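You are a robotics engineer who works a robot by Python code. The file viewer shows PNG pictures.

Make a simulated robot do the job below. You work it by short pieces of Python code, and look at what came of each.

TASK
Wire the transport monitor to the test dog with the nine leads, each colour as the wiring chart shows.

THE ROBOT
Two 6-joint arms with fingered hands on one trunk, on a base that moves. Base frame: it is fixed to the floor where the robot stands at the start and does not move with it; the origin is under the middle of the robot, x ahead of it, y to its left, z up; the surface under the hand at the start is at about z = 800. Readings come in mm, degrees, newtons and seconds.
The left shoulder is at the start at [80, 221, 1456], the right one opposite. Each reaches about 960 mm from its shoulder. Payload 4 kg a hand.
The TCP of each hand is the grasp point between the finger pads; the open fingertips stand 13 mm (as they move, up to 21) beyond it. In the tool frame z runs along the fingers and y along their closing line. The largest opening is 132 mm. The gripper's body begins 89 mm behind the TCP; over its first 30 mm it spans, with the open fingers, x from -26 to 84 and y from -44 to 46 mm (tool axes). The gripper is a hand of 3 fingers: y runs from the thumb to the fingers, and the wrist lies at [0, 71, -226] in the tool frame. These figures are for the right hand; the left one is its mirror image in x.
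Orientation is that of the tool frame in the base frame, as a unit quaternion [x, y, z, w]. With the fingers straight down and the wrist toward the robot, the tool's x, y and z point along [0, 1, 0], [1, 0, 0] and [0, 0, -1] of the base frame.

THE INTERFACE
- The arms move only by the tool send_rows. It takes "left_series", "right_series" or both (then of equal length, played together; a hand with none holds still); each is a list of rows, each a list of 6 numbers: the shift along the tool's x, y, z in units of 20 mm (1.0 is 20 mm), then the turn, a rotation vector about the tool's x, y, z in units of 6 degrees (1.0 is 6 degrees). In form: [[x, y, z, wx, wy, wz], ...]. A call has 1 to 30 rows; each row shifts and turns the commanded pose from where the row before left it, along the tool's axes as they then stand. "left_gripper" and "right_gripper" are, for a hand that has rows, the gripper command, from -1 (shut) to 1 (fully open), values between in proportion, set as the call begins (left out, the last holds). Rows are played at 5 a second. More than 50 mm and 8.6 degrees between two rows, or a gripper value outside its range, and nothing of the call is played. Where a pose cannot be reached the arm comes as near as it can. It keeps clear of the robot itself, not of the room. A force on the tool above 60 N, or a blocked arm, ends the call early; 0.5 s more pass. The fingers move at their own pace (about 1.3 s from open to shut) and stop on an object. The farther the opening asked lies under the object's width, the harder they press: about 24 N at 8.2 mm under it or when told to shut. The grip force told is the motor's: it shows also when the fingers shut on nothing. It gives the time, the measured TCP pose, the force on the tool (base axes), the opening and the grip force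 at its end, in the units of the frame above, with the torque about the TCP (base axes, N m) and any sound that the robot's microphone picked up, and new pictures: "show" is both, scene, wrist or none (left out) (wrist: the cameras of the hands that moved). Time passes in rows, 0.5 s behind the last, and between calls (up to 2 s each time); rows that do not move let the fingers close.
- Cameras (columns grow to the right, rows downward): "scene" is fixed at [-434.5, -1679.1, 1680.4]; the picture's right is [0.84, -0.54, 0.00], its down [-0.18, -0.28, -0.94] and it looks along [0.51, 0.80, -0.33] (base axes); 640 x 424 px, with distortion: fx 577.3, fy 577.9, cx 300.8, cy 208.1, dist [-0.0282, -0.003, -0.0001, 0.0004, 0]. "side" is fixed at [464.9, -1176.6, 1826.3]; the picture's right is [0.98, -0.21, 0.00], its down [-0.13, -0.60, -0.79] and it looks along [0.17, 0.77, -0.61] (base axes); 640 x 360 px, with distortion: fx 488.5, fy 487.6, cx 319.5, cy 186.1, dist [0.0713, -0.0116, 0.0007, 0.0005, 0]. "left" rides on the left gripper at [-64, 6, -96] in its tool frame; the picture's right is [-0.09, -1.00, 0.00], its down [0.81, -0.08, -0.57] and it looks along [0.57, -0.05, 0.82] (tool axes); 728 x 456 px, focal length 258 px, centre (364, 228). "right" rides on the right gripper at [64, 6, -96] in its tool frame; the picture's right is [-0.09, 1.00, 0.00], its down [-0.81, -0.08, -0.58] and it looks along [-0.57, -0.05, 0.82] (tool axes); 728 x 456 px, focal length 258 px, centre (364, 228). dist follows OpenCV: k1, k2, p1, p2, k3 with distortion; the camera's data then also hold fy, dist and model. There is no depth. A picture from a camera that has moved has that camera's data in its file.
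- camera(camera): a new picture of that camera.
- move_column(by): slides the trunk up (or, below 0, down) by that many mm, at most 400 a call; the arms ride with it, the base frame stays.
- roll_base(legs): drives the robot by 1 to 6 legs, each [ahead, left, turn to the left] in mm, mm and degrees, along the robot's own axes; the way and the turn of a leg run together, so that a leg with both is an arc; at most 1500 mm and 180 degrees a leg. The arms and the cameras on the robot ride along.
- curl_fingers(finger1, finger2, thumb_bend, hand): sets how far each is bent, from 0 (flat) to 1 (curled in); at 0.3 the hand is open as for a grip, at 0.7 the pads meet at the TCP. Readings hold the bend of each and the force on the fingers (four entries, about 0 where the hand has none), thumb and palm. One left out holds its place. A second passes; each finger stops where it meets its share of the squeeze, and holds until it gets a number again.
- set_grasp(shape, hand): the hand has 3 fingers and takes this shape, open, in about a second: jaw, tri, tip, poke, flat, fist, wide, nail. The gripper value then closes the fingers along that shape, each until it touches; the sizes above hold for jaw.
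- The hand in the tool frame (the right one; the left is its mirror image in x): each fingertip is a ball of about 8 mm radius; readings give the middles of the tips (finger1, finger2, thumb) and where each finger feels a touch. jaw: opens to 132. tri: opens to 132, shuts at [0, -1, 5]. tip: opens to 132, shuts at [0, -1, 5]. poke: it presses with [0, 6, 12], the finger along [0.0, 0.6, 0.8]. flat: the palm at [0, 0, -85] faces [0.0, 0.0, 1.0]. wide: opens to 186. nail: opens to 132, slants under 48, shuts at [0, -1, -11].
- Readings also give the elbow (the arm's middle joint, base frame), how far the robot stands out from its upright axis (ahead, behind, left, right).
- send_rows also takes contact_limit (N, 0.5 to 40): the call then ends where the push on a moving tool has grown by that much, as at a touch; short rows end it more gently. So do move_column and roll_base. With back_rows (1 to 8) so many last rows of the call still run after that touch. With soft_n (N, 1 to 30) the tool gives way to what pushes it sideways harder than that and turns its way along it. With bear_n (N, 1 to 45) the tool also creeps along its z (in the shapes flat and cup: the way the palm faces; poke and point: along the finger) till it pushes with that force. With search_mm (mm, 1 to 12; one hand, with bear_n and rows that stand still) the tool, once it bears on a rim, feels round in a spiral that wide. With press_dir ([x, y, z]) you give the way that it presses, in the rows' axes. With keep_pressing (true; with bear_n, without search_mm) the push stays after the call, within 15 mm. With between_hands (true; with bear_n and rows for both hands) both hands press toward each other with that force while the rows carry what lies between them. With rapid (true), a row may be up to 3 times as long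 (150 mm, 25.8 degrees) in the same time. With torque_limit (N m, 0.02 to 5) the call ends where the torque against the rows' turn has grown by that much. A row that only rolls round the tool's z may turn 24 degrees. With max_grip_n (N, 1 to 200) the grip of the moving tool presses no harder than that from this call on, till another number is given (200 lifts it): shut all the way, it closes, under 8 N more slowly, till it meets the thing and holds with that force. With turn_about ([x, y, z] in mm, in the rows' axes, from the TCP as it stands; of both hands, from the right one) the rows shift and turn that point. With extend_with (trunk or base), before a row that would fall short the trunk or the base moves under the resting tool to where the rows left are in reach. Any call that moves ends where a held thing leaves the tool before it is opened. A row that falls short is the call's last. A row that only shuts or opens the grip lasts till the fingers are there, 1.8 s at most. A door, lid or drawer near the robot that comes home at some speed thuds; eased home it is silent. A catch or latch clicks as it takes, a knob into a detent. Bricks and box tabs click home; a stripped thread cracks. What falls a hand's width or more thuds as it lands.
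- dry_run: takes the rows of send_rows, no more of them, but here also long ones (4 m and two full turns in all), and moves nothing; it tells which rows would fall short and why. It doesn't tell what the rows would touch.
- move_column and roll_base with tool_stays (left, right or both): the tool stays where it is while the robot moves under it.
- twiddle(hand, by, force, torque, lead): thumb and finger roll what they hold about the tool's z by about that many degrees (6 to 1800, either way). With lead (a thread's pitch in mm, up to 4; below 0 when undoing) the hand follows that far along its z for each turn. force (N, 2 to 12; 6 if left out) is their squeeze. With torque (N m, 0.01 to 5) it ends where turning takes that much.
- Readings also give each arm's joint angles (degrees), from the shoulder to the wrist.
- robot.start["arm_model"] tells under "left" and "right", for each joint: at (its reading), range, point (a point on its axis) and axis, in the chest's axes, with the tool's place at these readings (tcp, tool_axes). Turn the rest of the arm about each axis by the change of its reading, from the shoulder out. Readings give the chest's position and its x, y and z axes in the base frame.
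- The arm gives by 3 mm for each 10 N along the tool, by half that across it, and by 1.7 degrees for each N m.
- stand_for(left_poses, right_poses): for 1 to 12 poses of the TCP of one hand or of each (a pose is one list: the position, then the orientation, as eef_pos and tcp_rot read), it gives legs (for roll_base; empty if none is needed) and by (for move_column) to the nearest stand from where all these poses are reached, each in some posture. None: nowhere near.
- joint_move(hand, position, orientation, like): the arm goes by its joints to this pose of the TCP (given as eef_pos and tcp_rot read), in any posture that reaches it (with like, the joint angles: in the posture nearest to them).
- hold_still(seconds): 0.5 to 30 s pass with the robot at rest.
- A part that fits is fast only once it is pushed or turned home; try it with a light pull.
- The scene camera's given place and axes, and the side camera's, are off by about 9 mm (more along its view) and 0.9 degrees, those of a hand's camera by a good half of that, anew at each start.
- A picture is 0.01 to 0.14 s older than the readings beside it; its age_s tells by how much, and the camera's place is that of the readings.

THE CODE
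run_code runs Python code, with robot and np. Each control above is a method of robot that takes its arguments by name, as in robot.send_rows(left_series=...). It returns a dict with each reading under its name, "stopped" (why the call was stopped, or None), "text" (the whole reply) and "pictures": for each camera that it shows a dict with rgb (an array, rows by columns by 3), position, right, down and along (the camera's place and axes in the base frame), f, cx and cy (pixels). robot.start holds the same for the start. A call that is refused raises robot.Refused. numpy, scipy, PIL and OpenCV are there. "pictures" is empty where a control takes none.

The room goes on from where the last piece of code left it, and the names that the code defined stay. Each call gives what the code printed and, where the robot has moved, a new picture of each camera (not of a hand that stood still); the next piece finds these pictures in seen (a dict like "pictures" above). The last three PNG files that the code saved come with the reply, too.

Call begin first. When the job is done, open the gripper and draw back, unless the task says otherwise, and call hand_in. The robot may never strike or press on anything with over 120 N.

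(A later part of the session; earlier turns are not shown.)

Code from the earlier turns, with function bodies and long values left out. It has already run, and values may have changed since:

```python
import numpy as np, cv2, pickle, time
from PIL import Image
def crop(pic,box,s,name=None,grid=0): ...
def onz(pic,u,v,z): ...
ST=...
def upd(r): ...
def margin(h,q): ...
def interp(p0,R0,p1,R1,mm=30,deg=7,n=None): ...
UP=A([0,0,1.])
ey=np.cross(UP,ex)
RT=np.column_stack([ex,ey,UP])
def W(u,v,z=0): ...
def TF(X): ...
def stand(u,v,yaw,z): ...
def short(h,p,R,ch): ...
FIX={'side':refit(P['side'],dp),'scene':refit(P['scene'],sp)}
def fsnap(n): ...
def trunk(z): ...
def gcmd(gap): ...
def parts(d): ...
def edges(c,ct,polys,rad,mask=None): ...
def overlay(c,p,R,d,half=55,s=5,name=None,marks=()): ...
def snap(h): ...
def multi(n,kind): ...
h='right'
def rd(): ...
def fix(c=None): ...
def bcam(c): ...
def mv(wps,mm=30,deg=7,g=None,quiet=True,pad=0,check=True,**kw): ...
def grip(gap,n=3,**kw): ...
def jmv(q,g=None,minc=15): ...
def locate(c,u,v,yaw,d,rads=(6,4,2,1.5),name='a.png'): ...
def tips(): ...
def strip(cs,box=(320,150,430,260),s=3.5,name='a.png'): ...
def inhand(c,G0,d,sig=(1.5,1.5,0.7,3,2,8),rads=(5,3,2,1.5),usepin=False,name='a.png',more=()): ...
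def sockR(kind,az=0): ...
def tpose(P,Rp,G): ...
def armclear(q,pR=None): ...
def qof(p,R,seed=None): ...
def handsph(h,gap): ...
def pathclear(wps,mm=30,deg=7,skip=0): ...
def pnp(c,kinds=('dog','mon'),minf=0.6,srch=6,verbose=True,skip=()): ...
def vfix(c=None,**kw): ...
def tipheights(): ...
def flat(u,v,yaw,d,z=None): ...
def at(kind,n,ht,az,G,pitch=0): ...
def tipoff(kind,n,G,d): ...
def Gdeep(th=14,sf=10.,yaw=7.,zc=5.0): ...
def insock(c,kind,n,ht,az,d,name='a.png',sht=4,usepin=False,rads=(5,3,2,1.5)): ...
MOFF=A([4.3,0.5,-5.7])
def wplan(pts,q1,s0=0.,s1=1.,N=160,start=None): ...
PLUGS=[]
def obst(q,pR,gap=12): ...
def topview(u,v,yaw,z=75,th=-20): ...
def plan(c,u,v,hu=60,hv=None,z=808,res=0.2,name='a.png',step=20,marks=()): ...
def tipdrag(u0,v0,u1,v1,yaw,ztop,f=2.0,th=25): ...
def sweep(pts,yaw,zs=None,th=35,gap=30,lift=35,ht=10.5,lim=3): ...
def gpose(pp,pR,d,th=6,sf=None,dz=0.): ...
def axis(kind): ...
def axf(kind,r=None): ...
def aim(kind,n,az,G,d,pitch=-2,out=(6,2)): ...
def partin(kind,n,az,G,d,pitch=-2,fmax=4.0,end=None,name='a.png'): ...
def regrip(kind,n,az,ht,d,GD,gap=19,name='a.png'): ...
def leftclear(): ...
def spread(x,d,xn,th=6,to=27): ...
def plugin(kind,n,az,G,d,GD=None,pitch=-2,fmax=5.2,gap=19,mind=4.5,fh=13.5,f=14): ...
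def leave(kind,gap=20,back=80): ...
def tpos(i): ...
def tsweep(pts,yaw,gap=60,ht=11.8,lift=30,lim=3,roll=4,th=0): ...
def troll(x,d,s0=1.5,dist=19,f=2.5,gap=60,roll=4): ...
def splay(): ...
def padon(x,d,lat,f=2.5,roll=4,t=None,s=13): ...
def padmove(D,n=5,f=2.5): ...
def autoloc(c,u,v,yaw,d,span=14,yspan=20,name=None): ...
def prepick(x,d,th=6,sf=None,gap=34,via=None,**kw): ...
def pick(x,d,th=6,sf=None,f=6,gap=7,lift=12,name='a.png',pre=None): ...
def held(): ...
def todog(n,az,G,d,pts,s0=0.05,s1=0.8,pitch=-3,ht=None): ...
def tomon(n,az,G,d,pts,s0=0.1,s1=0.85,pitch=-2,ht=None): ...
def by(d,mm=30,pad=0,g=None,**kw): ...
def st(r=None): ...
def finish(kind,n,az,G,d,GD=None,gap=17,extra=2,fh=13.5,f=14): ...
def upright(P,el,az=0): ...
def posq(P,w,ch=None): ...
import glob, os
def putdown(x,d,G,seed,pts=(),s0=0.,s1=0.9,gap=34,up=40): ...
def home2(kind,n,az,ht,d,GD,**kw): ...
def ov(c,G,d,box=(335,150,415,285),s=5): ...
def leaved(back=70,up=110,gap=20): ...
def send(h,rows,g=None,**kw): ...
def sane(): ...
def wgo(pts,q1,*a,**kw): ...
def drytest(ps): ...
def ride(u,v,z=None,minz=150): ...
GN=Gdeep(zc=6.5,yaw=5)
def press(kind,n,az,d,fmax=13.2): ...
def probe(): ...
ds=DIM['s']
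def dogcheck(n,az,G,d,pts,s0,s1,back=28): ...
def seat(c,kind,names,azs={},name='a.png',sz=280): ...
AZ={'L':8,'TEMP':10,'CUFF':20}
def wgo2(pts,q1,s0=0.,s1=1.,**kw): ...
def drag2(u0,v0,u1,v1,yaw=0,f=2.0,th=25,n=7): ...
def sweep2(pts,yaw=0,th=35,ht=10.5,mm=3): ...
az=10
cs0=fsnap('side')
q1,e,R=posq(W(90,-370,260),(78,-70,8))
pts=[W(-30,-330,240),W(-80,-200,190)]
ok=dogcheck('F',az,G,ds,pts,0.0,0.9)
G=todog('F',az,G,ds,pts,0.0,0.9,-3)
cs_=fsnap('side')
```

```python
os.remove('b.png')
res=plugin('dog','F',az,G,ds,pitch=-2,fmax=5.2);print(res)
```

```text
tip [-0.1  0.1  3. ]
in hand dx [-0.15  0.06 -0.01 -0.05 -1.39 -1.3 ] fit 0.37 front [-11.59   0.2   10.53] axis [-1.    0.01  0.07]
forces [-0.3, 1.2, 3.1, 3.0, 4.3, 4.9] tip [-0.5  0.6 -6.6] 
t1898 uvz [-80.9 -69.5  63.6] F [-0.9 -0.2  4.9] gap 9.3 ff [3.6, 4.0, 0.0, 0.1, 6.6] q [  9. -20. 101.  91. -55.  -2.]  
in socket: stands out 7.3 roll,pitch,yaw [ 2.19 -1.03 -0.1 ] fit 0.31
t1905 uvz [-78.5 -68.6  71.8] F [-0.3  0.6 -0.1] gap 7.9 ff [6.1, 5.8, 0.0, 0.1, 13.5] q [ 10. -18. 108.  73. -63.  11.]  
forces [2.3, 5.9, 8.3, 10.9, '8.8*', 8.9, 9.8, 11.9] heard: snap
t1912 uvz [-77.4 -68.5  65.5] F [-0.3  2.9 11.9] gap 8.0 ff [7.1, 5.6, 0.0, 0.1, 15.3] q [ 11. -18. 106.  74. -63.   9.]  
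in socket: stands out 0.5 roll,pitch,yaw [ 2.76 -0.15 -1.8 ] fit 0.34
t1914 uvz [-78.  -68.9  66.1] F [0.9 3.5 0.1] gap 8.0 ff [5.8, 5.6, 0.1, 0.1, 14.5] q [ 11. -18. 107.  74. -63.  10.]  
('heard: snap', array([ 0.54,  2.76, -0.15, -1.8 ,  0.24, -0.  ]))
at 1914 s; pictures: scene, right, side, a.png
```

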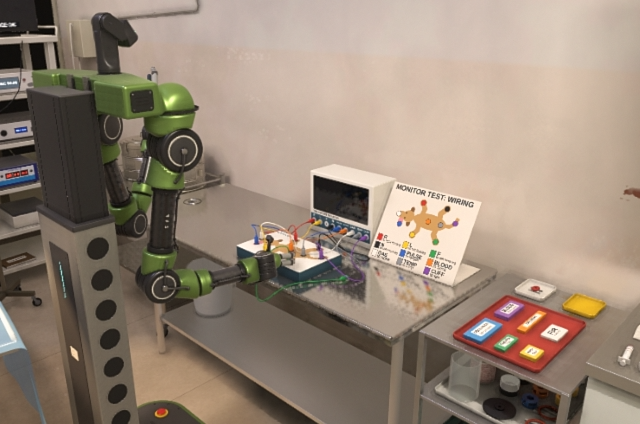

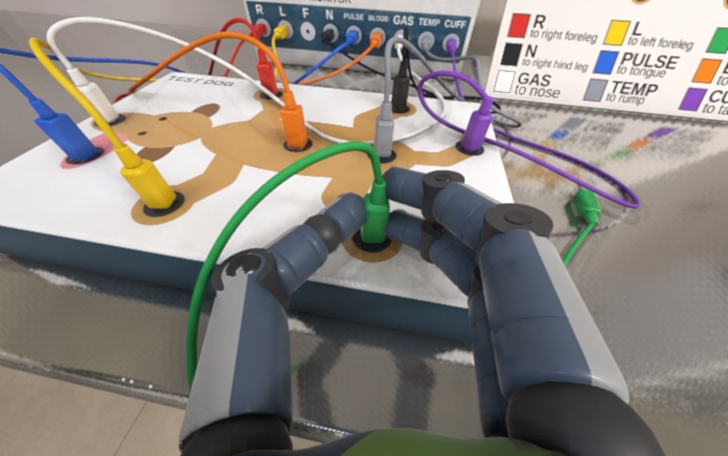

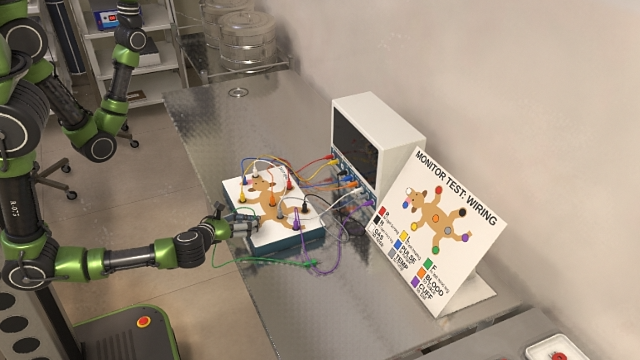

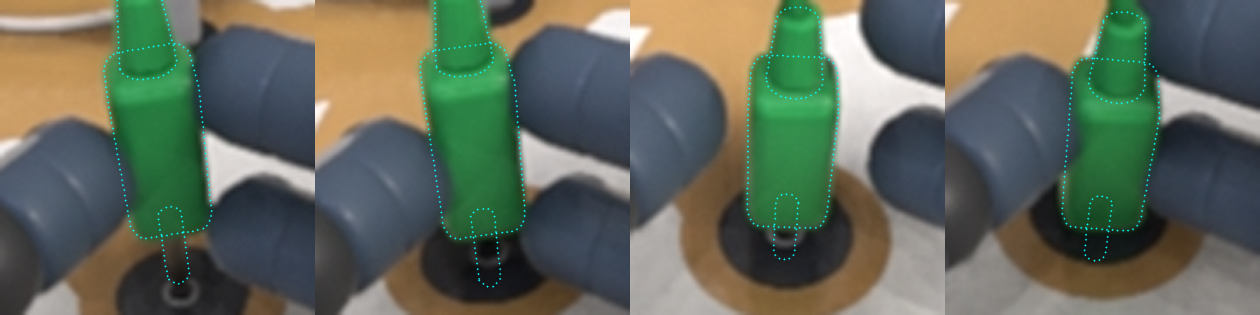

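```python
grip(20,5,max_grip_n=200);c=vfix();AZ['F']=10
seat(c,'dog',['F','L','TEMP','CUFF','N'],AZ)
p,R=ST.B;wp=[(p-R[:,2]*28,R),(p-R[:,2]*28-ey*70+UP*10,R)];t=drytest(interp(p,R,*wp[0],15)+interp(*wp[0],*wp[1],15));print(t[:200]);assert 'every row' in t
mv(wp,mm=12,pad=1,contact_limit=4);sane();st();PLUGS.append('F')
r=upd(robot.move_column(by=160,contact_limit=3));print(r['stopped']);ST.B=rd();ST.off=np.zeros(3);st()
cs_=fsnap('side');crop(cs_,(180,140,400,320),4,name='b.png')
```

```text
pnp ['dL', 'dF', 'dPULSE', 'dBLOOD', 'dCUFF', 'mR', 'mL', 'mF', 'mN', 'mPULSE', 'mBLOOD', 'mTEMP', 'mCUFF'] shift [-0.2 -0.4 -0.3] [0.08 0.06 0.05] maxres 0.16
F in socket: stands out 0.5 roll,pitch,yaw [ 0.67  0.02 -0.74] fit 0.26
L in socket: stands out 0.5 roll,pitch,yaw [12.65 -1.23  1.4 ] fit 0.34
TEMP in socket: stands out 1.1 roll,pitch,yaw [-1.06 -0.18 -0.04] fit 0.41
CUFF in socket: stands out 0.8 roll,pitch,yaw [ 7.5  -0.43 -0.88] fit 0.30
N in socket: stands out -2.6 roll,pitch,yaw [11.77  0.14  0.5 ] fit 0.37
every row is in reach
right fingertips at the last pose, as now bent (base frame): [[517.0, -177.0, 897.0], [512.0, -182.0, 874.0], [498.0, -146.0, 881.0]]
t1920 uvz [-103.6 -142.7   82.9] F [-0.1  0.5  0.8] gap 20.1 ff [0.0, 0.0, 0.0, 0.1, 0.0] q [ 28. -18. 110.  74. -80.   8.]  
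None
t1931 uvz [-104.4 -143.7  241.8] F [-0.6 -0.3 -0.2] gap 20.1 ff [0.1, 0.1, 0.0, 0.0, 0.1] q [ 28. -18. 110.  74. -80.   8.]
at 1931 s; pictures: scene, right, left, side, a.png, b.png
```

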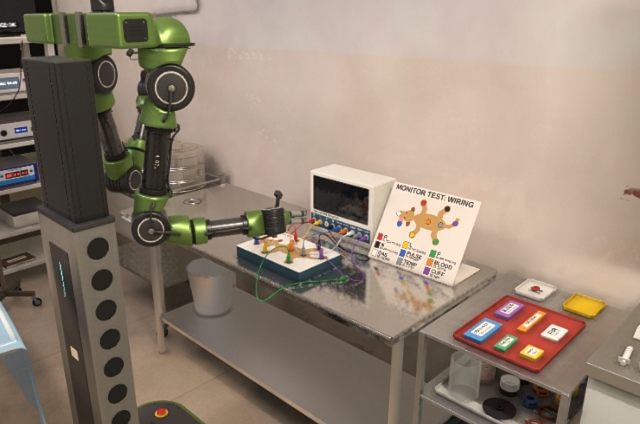

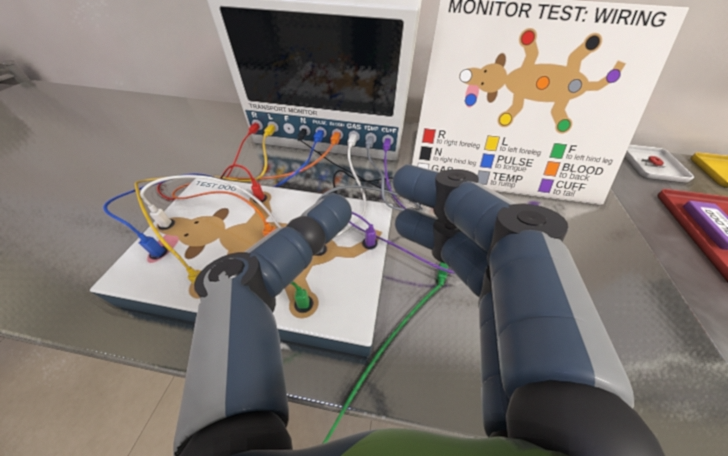

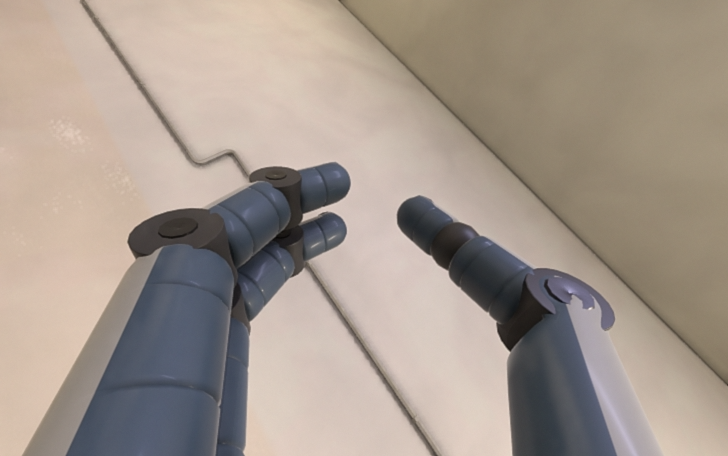

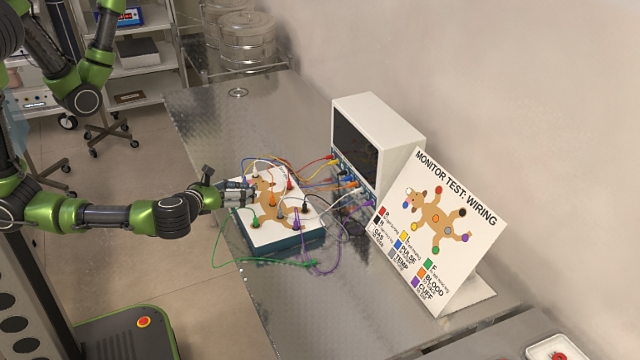

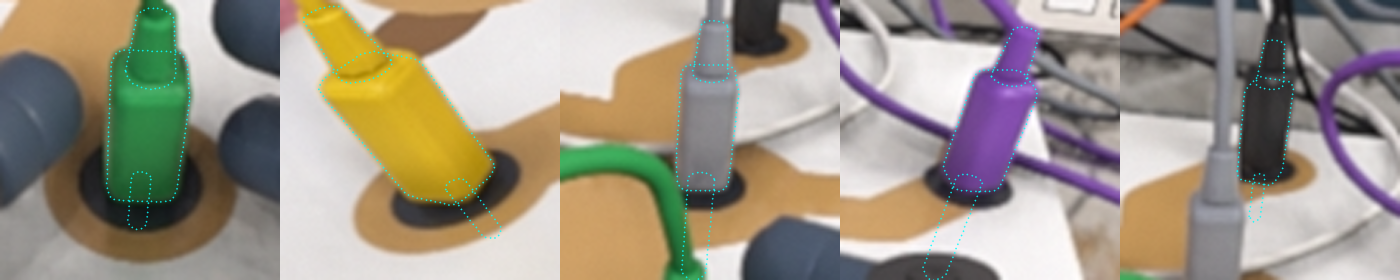

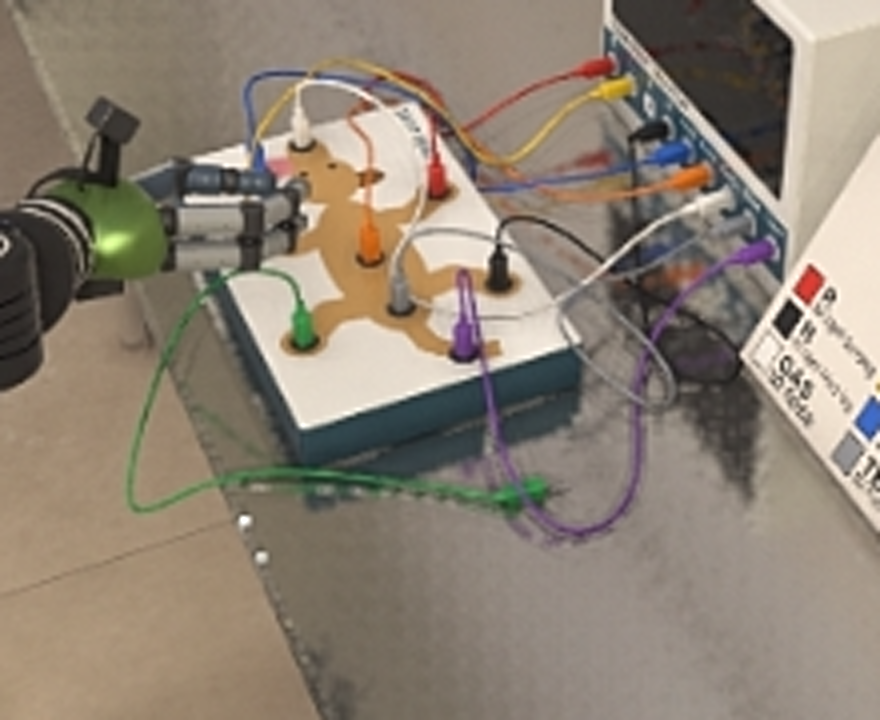

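```python
c=fix();a=TF(onz(FIX['side'],317.5,262.5,804));b=TF(onz(FIX['side'],305,264.5,804));print(a,b)
yw=np.degrees(np.arctan2(-(a-b)[0],(a-b)[1]));print(yw)
pp,pR=flat(a[0],a[1],yw,ds);gp,gR=gpose(pp,pR,ds)
for ub,vb in((-619,95),(-540,95),(-540,180)):
    for z in(1400,1450):print(ub,vb,z,short(h,gp-MOFF-UP*4,gR,stand(ub,vb,0,z))[:36],'|',short(h,gp-MOFF+UP*90,gR,stand(ub,vb,0,z))[:36])
os.remove('a.png');os.remove('b.png')
```

```text
[  44.87 -247.58    4.  ] [   9.96 -239.94    4.  ]
-102.3545983831582
-619 95 1400 [6, 30, 58, -38, -88, -80]c116 [6, 3 | [6, 29, 74, -39, -100, -89]c194 [6, 
-619 95 1450 [6, 32, 45, -39, -79, -73]c116 [6, 3 | [6, 29, 66, -38, -94, -84]c205 [6, 2
-540 95 1400 [7, 15, 80, -38, -93, -85]c116 [7, 1 | [7, 17, 93, -40, -105, -95]c166 [7, 
-540 95 1450 [7, 16, 70, -38, -86, -80]c116 [7, 1 | [7, 16, 87, -39, -99, -89]c198 [7, 1
-540 180 1400 [17, 18, 76, -38, -86, -92]c116 [17, | [17, 20, 89, -38, -98, -101]c168 [17
-540 180 1450 [17, 19, 66, -38, -79, -86]c116 [17, | [17, 18, 83, -37, -92, -96]c200 [17,
at 1931 s; pictures: none, as the robot has not moved
```

```python
x=(a[0],a[1],yw);pp,pR=flat(*x,ds);gp,gR=gpose(pp,pR,ds)
q1=qof(gp+UP*190,gR,[6,29,74,-39,-100,-89]);print(q1.round(0))
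wgo2([W(-40,-200,270)],q1,0.05,1.0,g=gcmd(34),gap=34)
trunk(1420);ST.B=rd();ST.off=np.zeros(3)
q1=qof(gp+UP*70,gR);wgo2([],q1,gap=34);c=fix();plan(c,30,-245,70,name='a.png');st()
```

```text
[   5.   30.   73.  -39. -100.  -88.]
wgo clearance (168.0, 'dog', 'hand0') (95.4, 'plugCUFF', 'hand0') min|j5| 80 elbow z 1128
wgo clearance (168.0, 'dog', 'hand0') (95.4, 'plugCUFF', 'hand0') min|j5| 80 elbow z 1128
wgo clearance (57.8, 'dog', 'hand0') (51.6, 'plugCUFF', 'hand6') min|j5| 95 elbow z 1113
wgo clearance (57.8, 'dog', 'hand0') (51.6, 'plugCUFF', 'hand6') min|j5| 95 elbow z 1113
t1942 uvz [  32.3 -245.1   82.4] F [ 0.3 -0.1 -0.4] gap 33.8 ff [0.0, 0.0, 0.0, 0.0, 0.0] q [  5.  29.  68. -38. -95. -85.]
at 1942 s; pictures: scene, right, left, side, a.png
```

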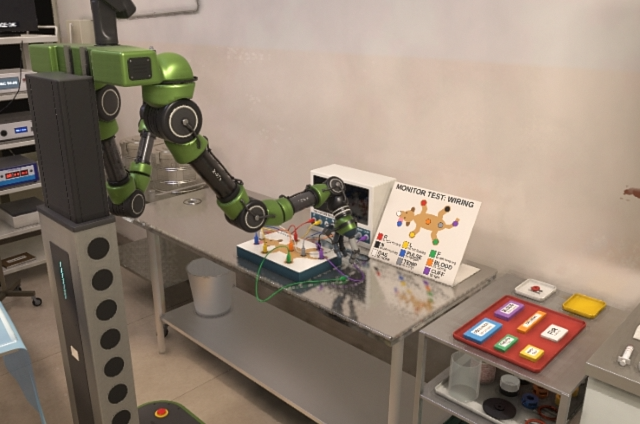

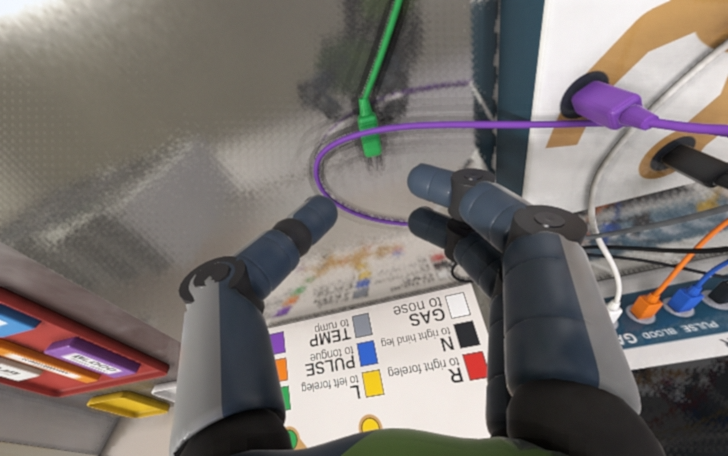

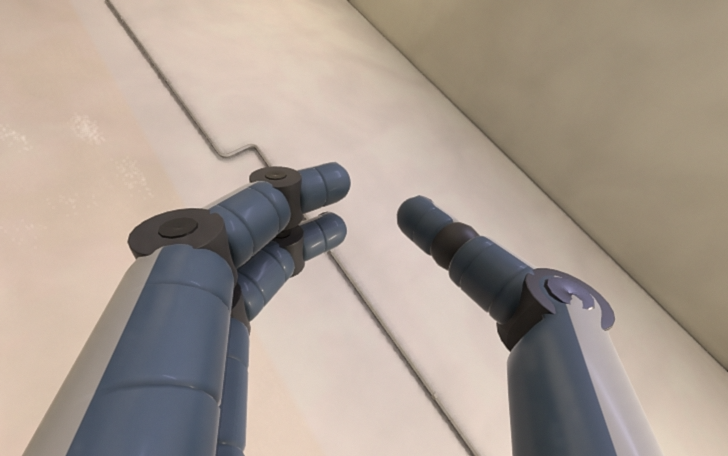

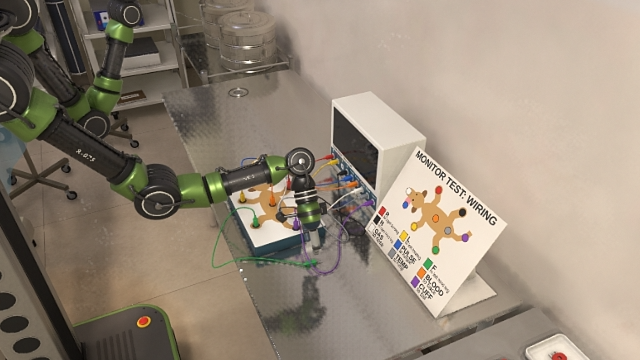

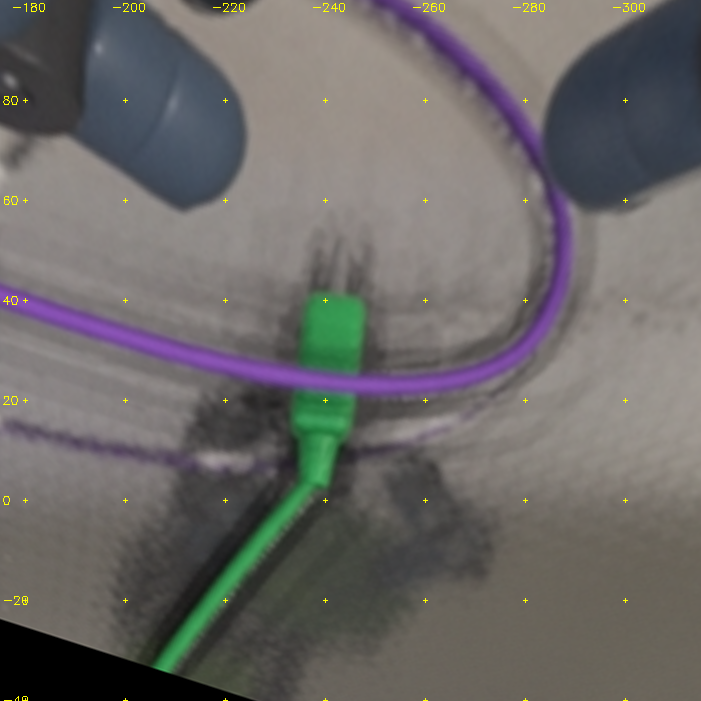

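```python
x,im=locate(c,41,-242,-97,ds,rads=(3,2,1.5),name=None)
pp,pR=flat(*x,ds);gp,gR=gpose(pp,pR,ds);ax=pR[:,0]
wp=[(gp-ax*58+UP*60,gR),(gp-ax*58+UP*14,gR)];pathclear(wp+[(gp+UP*14,gR)])
mv(wp,mm=12,pad=2,g=gcmd(26));c1=fix();x,im1=locate(c1,*x,ds,rads=(4,3,2,1.5),name=None)
pp,pR=flat(*x,ds);gp,gR=gpose(pp,pR,ds)
mv([(gp+ax*10+UP*14,gR),(gp+UP*14,gR)],mm=5,pad=2,contact_limit=3);c2=fix();x,im=locate(c2,*x,ds,rads=(4,3,2,1.5),name=None);st()
Image.fromarray(np.hstack([im1,im])).save('a.png')
```

```text
plug [  40.72 -242.3   -96.94] fit 0.26
path: clearance (13.9, 'table', 'hand20') joint margin 19 end q [  5.  28.  60. -38. -85. -84.]
plug [  41.13 -242.    -96.62] fit 0.28
plug [  39.72 -241.25  -96.82] fit 0.25
t1948 uvz [  27.9 -239.9   28.2] F [-0.3 -0.3  0.2] gap 25.6 ff [0.0, 0.0, 0.0, 0.1, 0.1] q [  5.  28.  60. -38. -85. -84.]
at 1948 s; pictures: scene, right, side, a.png
```

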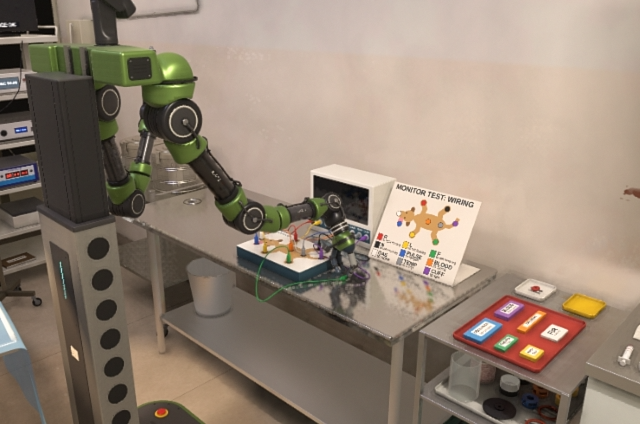

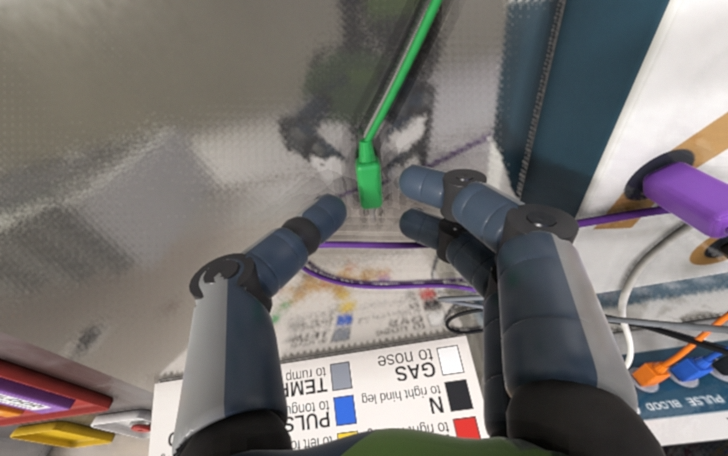

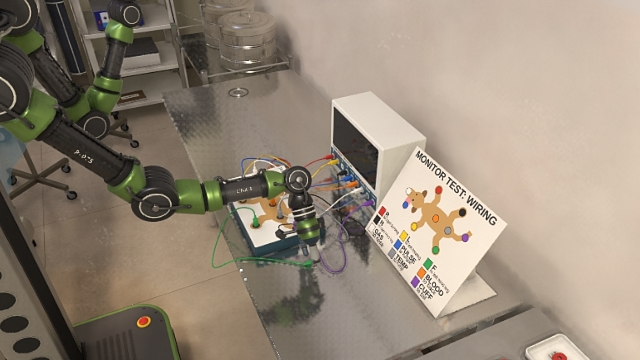

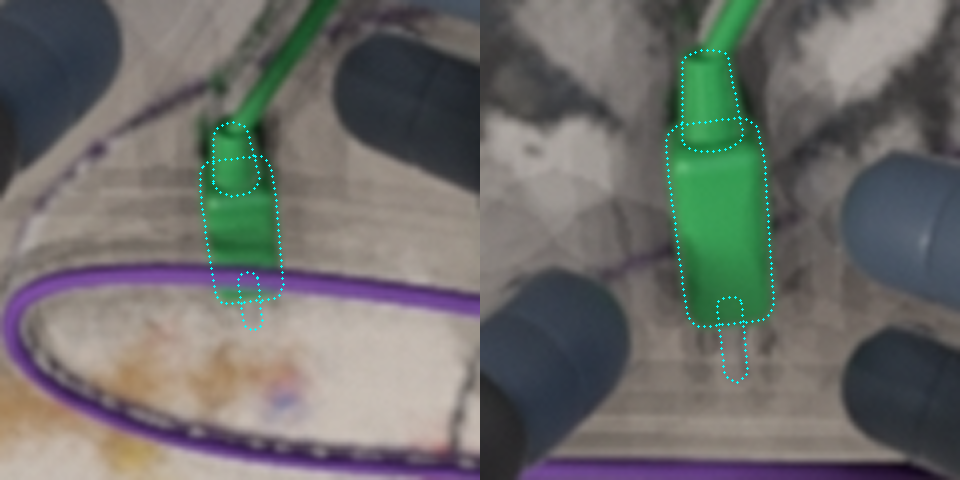

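```python
G=pick(x,ds,pre=im,name='b.png')
by(-ax*60-ey*25,mm=8,pad=2);held();c1=snap(h)
q1,e,R=posq(W(30,-300,340),(-30,-92,-95));print(q1.round(0),e,margin(h,q1),(R@G[1][:,0])@RT)
wgo2([ST.B[0]+UP*90-ey*15],q1,0.2,1.0,mm=15,deg=4);held();st()
cs_=fsnap('side');sc=fsnap('scene');Image.fromarray(np.hstack([crop(cs_,(190,80,400,320),2.7),crop(sc,(210,100,420,340),2.7)])).save('a.png')
```

```text
t1952 uvz [  27.6 -238.7   13.3] F [0.1 0.7 0.9] gap 18.9 ff [0.0, 0.0, 0.0, 0.0, 0.2] q [  5.  28.  58. -39. -83. -82.] STOP:touch 
touch -0.5 over plan
[0.0, 0.0, 0.1, 0.1, 1.6, 0.0] [None, None, [4.6, -20.2, 14.1]]
in hand dx [ 0.35  0.29  0.07  0.08 -0.04 -0.19] fit 0.24 front [-12.74   0.06  10.91] axis [-0.99 -0.    0.1 ]
t1955 uvz [  26.5 -240.3   24.9] F [-0.2  0.1  0.3] gap 7.8 ff [3.0, 3.0, 0.0, 0.0, 6.0] q [  5.  28.  60. -38. -85. -83.]  
   tips [[12.0, 12.7, 5.8], [-12.2, 13.2, 5.8], [-0.6, -12.6, 3.6]] touch [[12.1, 6.9, 4.9], [-11.0, 5.0, 4.6], [0.2, -5.4, 3.8]] gf 6.1
in hand dx [ 0.    0.35 -0.01  0.32 -0.14 -0.3 ] fit 0.26 front [-12.75   0.22  10.89] axis [-0.99 -0.01  0.1 ]
[ 14.  21. 117. -30. -92. -95.] 0.0011273049421858126 23.0 [ 0.78 -0.13  0.61]
wgo clearance (38.1, 'table', 'hand0') (84.1, 'plugCUFF', 'hand16') min|j5| 87 elbow z 1058
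wgo clearance (38.1, 'table', 'hand0') (84.1, 'plugCUFF', 'hand16') min|j5| 87 elbow z 1058
t1962 uvz [  29.4 -297.1  339.8] F [ 0.2 -0.3 -0. ] gap 7.5 ff [2.9, 3.0, 0.0, 0.0, 6.0] q [ 14.  21. 117. -30. -92. -95.]
at 1963 s; pictures: scene, right, side, b.png, a.png
```

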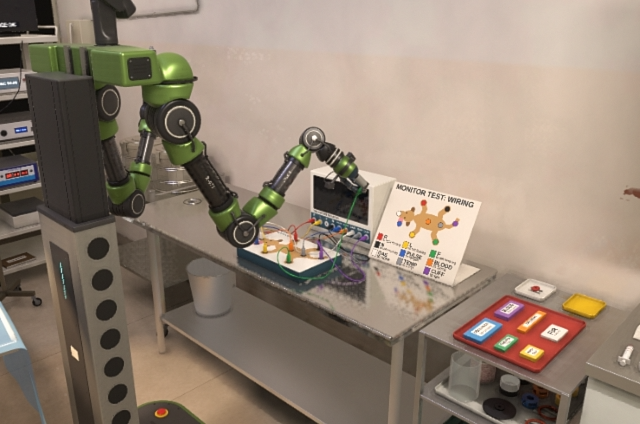

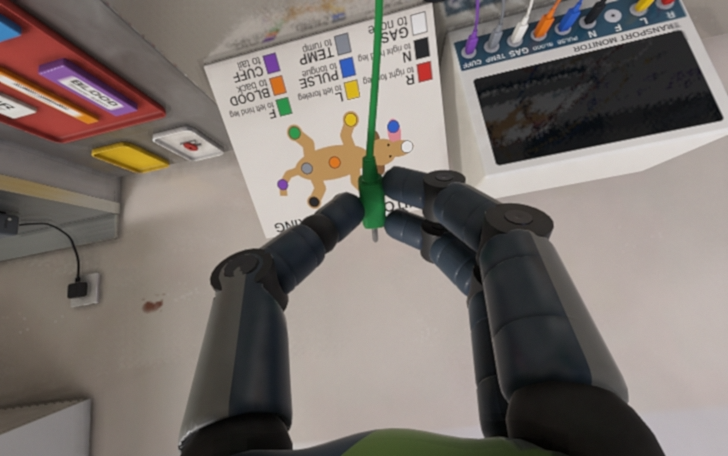

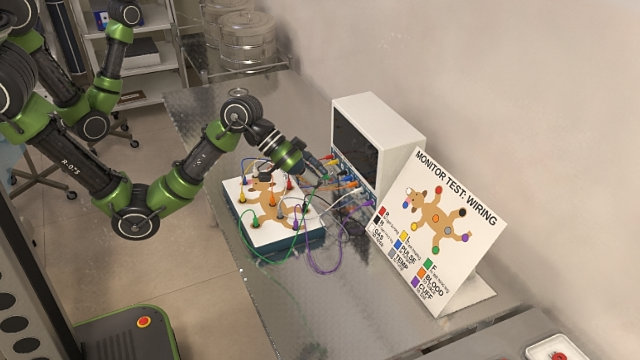

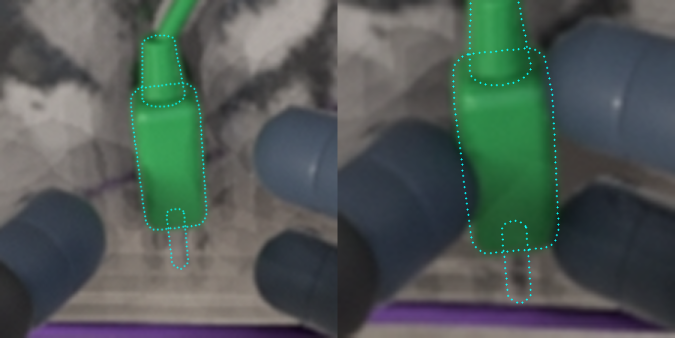

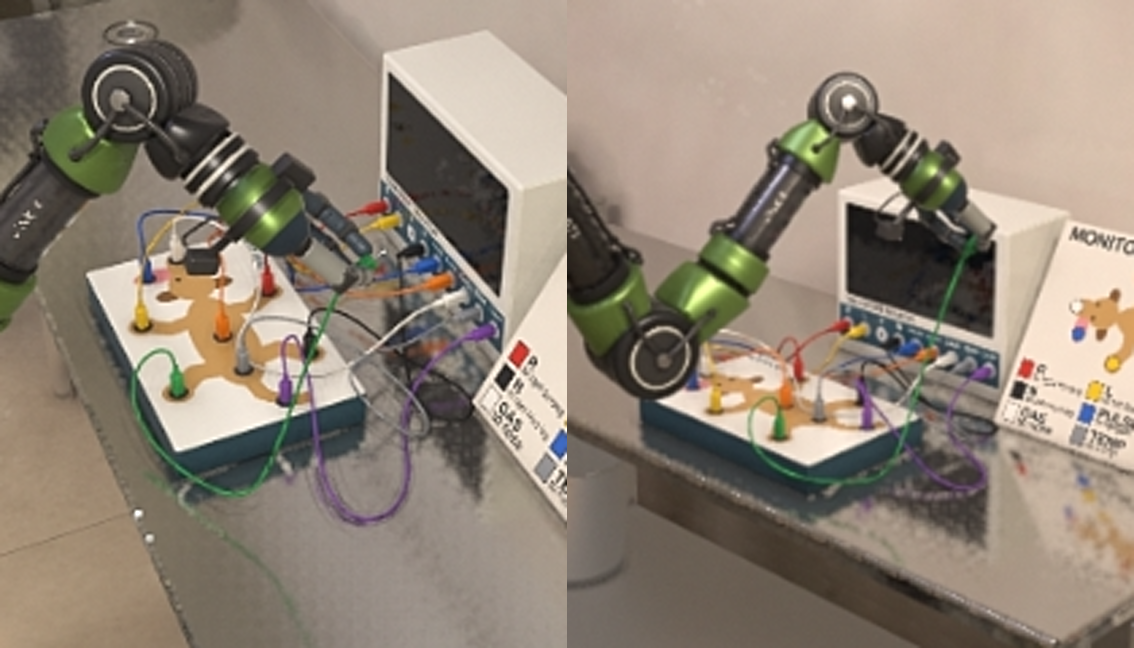

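```python
trunk(1535);ST.B=rd();ST.off=np.zeros(3);held()
q1,e,R=posq(W(-20,-150,470),(-25,-92,-100));print(q1.round(0),e,margin(h,q1));wgo2([],q1,mm=12,deg=3);held();cs0=fsnap('side')
ride(-436,235);held();st()
cs_=fsnap('side');sc=fsnap('scene');Image.fromarray(np.hstack([crop(cs0,(200,50,380,290),2.3),crop(cs_,(200,50,380,290),2.3),crop(sc,(210,70,390,310),2.3)])).save('a.png');os.remove('b.png')
```

```text
[   1.   11.  134.  -25.  -92. -100.] 0.03364214688586306 13.078722397082856
wgo clearance (343.1, 'mon', 'hand10') (313.7, 'plugCUFF', 'hand0') min|j5| 92 elbow z 1172
wgo clearance (343.1, 'mon', 'hand10') (313.7, 'plugCUFF', 'hand0') min|j5| 92 elbow z 1172
base [-433.94  235.8    -0.52]  
t1971 uvz [161.7  -9.9 470.2] F [0.3 0.5 0.1] gap 7.5 ff [3.0, 3.0, 0.0, 0.0, 6.1] q [  1.  10. 134. -25. -91. -99.]
at 1972 s; pictures: scene, right, left, side, a.png
```

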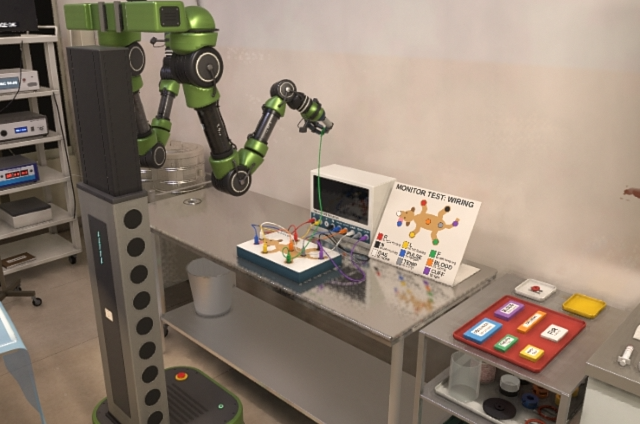

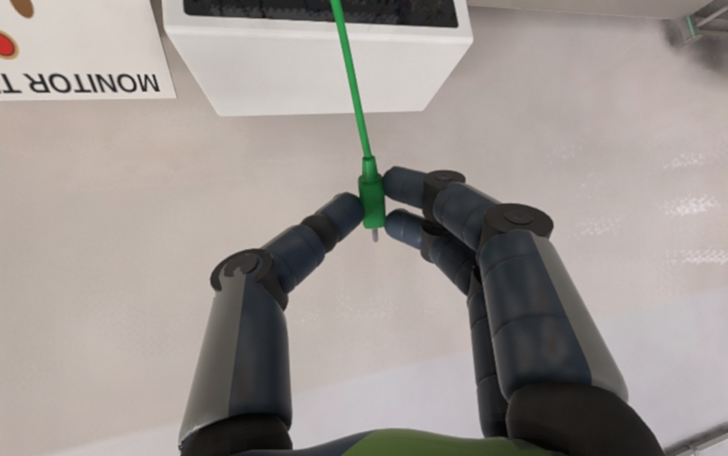

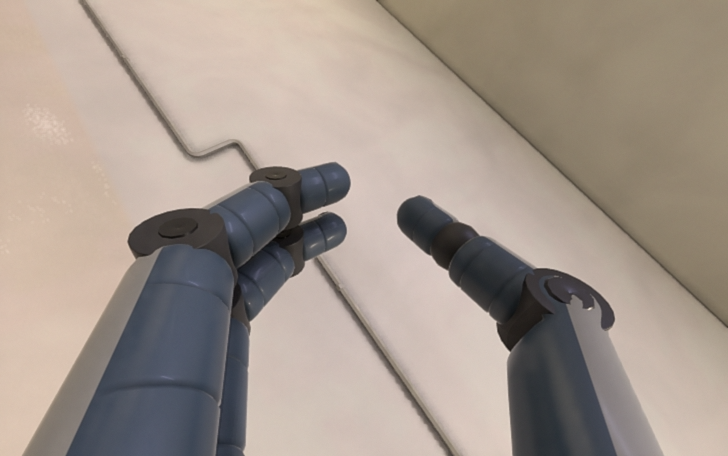

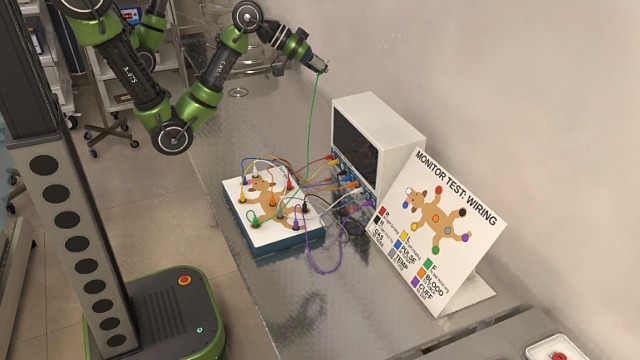

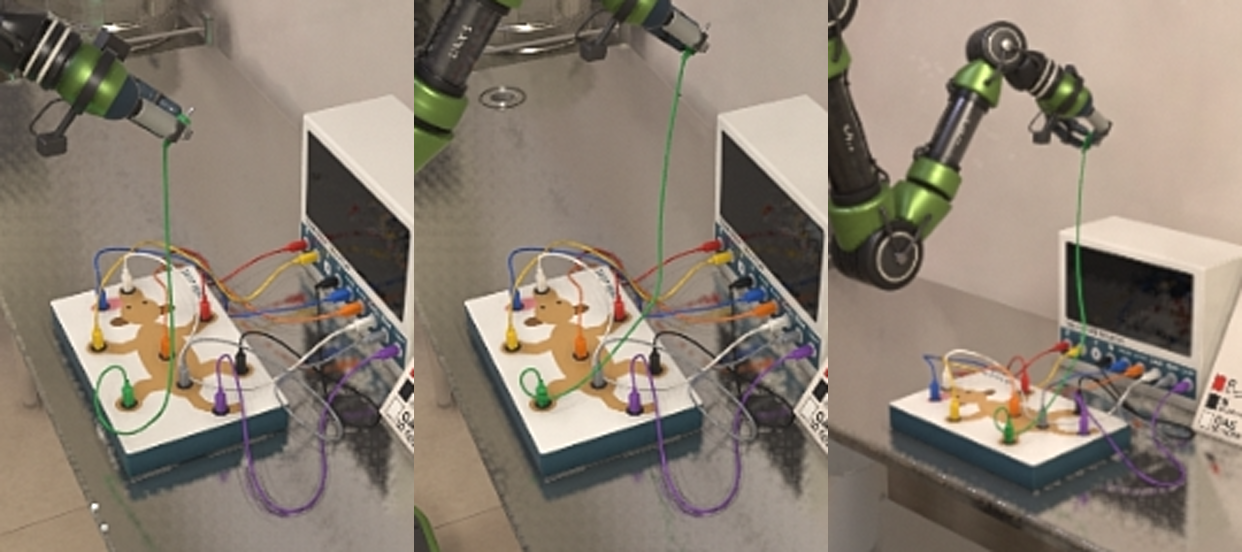

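```python
q1,e,R=posq(W(185,70,360),(-35,-100,-90));print(q1.round(0),e,margin(h,q1));wgo2([],q1,mm=15,deg=4);held()
trunk(1355);ST.B=rd();ST.off=np.zeros(3);st()
G=tomon('F',0,G,ds,[],0.0,0.7,pitch=-2)
cs_=fsnap('side');crop(cs_,(210,110,400,280),4,name='b.png');tips()
```

```text
[ -12.   15.  114.  -35. -100.  -90.] 0.0005826560660044587 15.0
wgo clearance (142.4, 'mon', 'hand20') (213.7, 'plugL', 'elbow45') min|j5| 91 elbow z 1171
wgo clearance (142.4, 'mon', 'hand20') (213.7, 'plugL', 'elbow45') min|j5| 91 elbow z 1171
t1977 uvz [185.3  70.6 183. ] F [ 0.2  0.5 -0.7] gap 7.5 ff [2.9, 3.0, 0.0, 0.0, 6.1] q [-12.  15. 114. -35. -99. -90.]  
at depth [-14.  38.  58. -39. -97. -79.] {'tips': (1, 'mon'), 'fing': (1, 'mon'), 'body': (8, 'mon'), 'wrist': (9, 'mon'), 'fore': (11, 'mon'), 'elbow': (155, 'dog'), 'upper': (178, 'dog')} (74.7, 'plugGAS', 'elbow43')
wgo clearance (47.3, 'mon', 'hand10') (35.0, 'plugL', 'elbow44') min|j5| 99 elbow z 1004
t1980 uvz [222.   83.8  54.5] F [0.3 0.3 0. ] gap 7.5 ff [3.0, 3.0, 0.0, 0.0, 5.9] q [ -14.   29.   73.  -40. -102.  -82.]  
pnp ['mL', 'mF', 'mN', 'mGAS'] shift [-0.9  1.7  0. ] [0.07 0.04 0.01] maxres 0.12
in hand dx [ 0.01 -0.12 -0.03 -0.22 -0.29 -0.67] fit 0.25 front [-12.76  -0.11  10.83] axis [-0.99 -0.02  0.1 ]
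   tips [[12.0, 12.7, 5.8], [-12.2, 13.2, 5.8], [-0.6, -12.6, 3.6]] touch [[12.4, 7.1, 5.3], [-11.0, 6.1, 5.5], [-0.2, -6.4, 4.2]] gf 5.8
at 1980 s; pictures: scene, right, left, side, a.png, b.png
```

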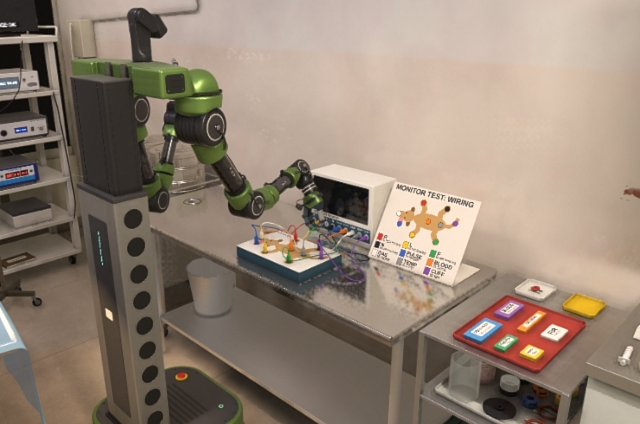

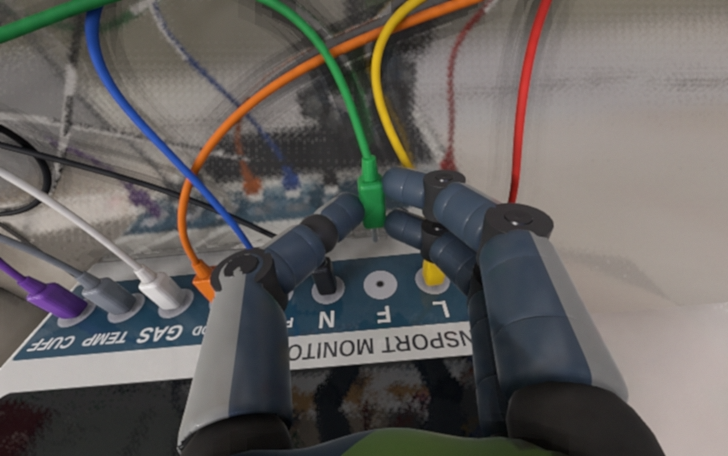

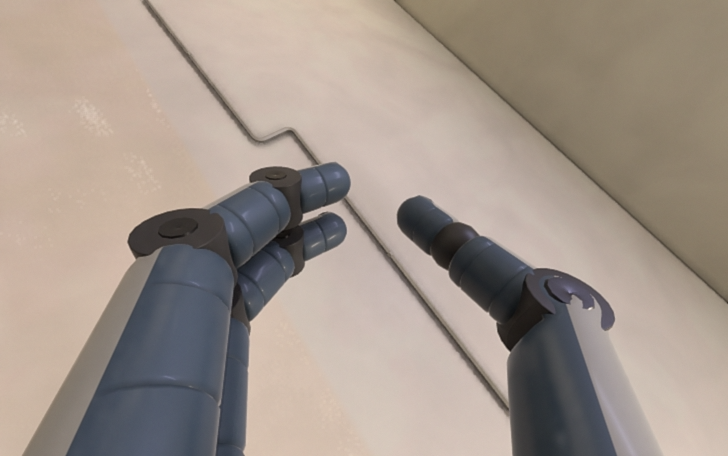

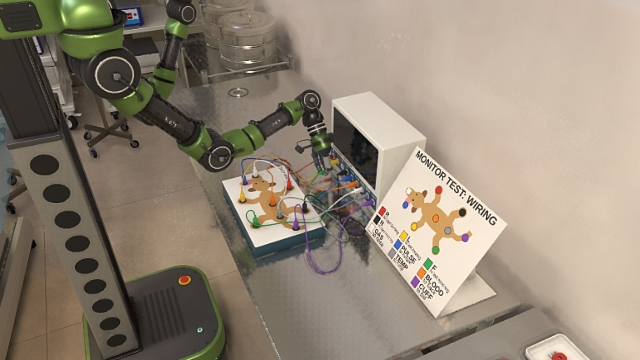

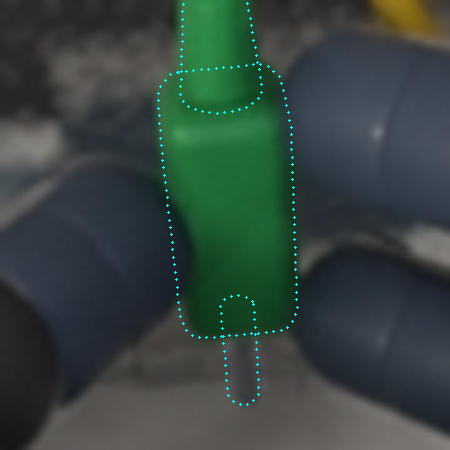

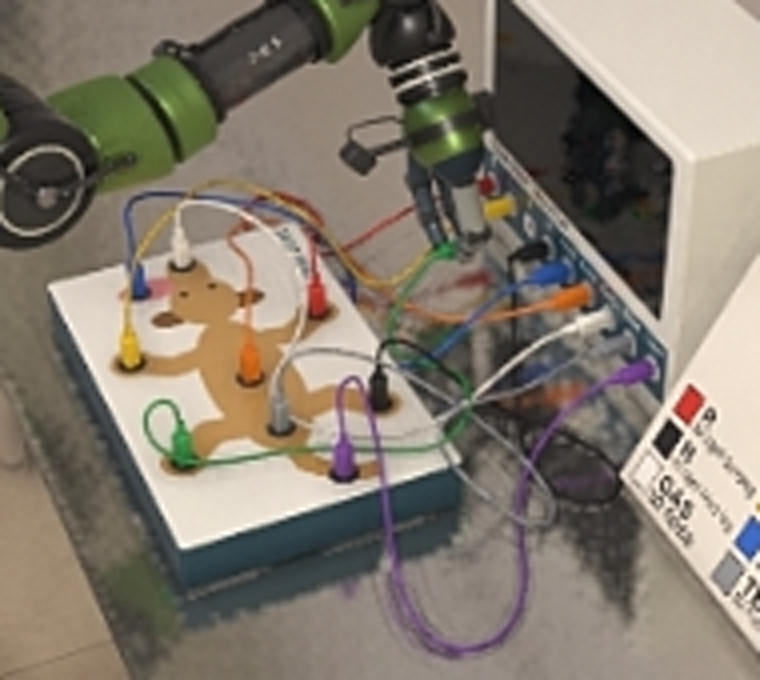

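```python
os.remove('b.png')
res=plugin('mon','F',0,G,ds,GD=GN,pitch=-2,fmax=5.2,gap=16);print(res)
```

```text
tip [-2.1 -0.  -0. ]
in hand dx [-0.28  0.23 -0.06  0.16 -0.24 -0.55] fit 0.28 front [-12.49  -0.05  10.79] axis [-0.99 -0.03  0.09]
forces [0.6, 0.8, 3.4, 2.5, 4.7, 5.7] tip [ 7.8 -0.3 -0.4] 
t1988 uvz [270.1  85.7  55.7] F [-5.7 -0.4  1.9] gap 7.5 ff [3.3, 3.0, 0.0, 0.0, 6.8] q [-13.  39.  57. -39. -96. -80.]  
in socket: stands out 6.7 roll,pitch,yaw [-2.06 -0.81  0.53] fit 0.27
t1995 uvz [260.3  86.6  54.1] F [-0.  -0.7  0.4] gap 6.3 ff [6.8, 7.2, 0.0, 0.0, 14.8] q [-15.  31.  69. -43. -93. -80.]  
forces [3.5, 7.5, 9.6, 9.0, '9.5*', 11.8] heard: snap
t2001 uvz [267.9  84.6  52.8] F [-11.8  -0.9   2.6] gap 6.5 ff [7.4, 8.1, 0.0, 0.0, 16.4] q [-14.  33.  66. -43. -92. -80.]  
in socket: stands out 1.2 roll,pitch,yaw [ 1.33  0.12 -0.06] fit 0.26
t2003 uvz [266.3  85.1  53.8] F [ 0.8 -1.4  2.2] gap 6.5 ff [6.5, 7.3, 0.0, 0.0, 16.0] q [-15.  32.  67. -43. -92. -80.]  
('heard: snap', array([ 1.2 ,  1.33,  0.12, -0.06, -0.06, -0.01]))
at 2003 s; pictures: scene, right, side, a.png
```

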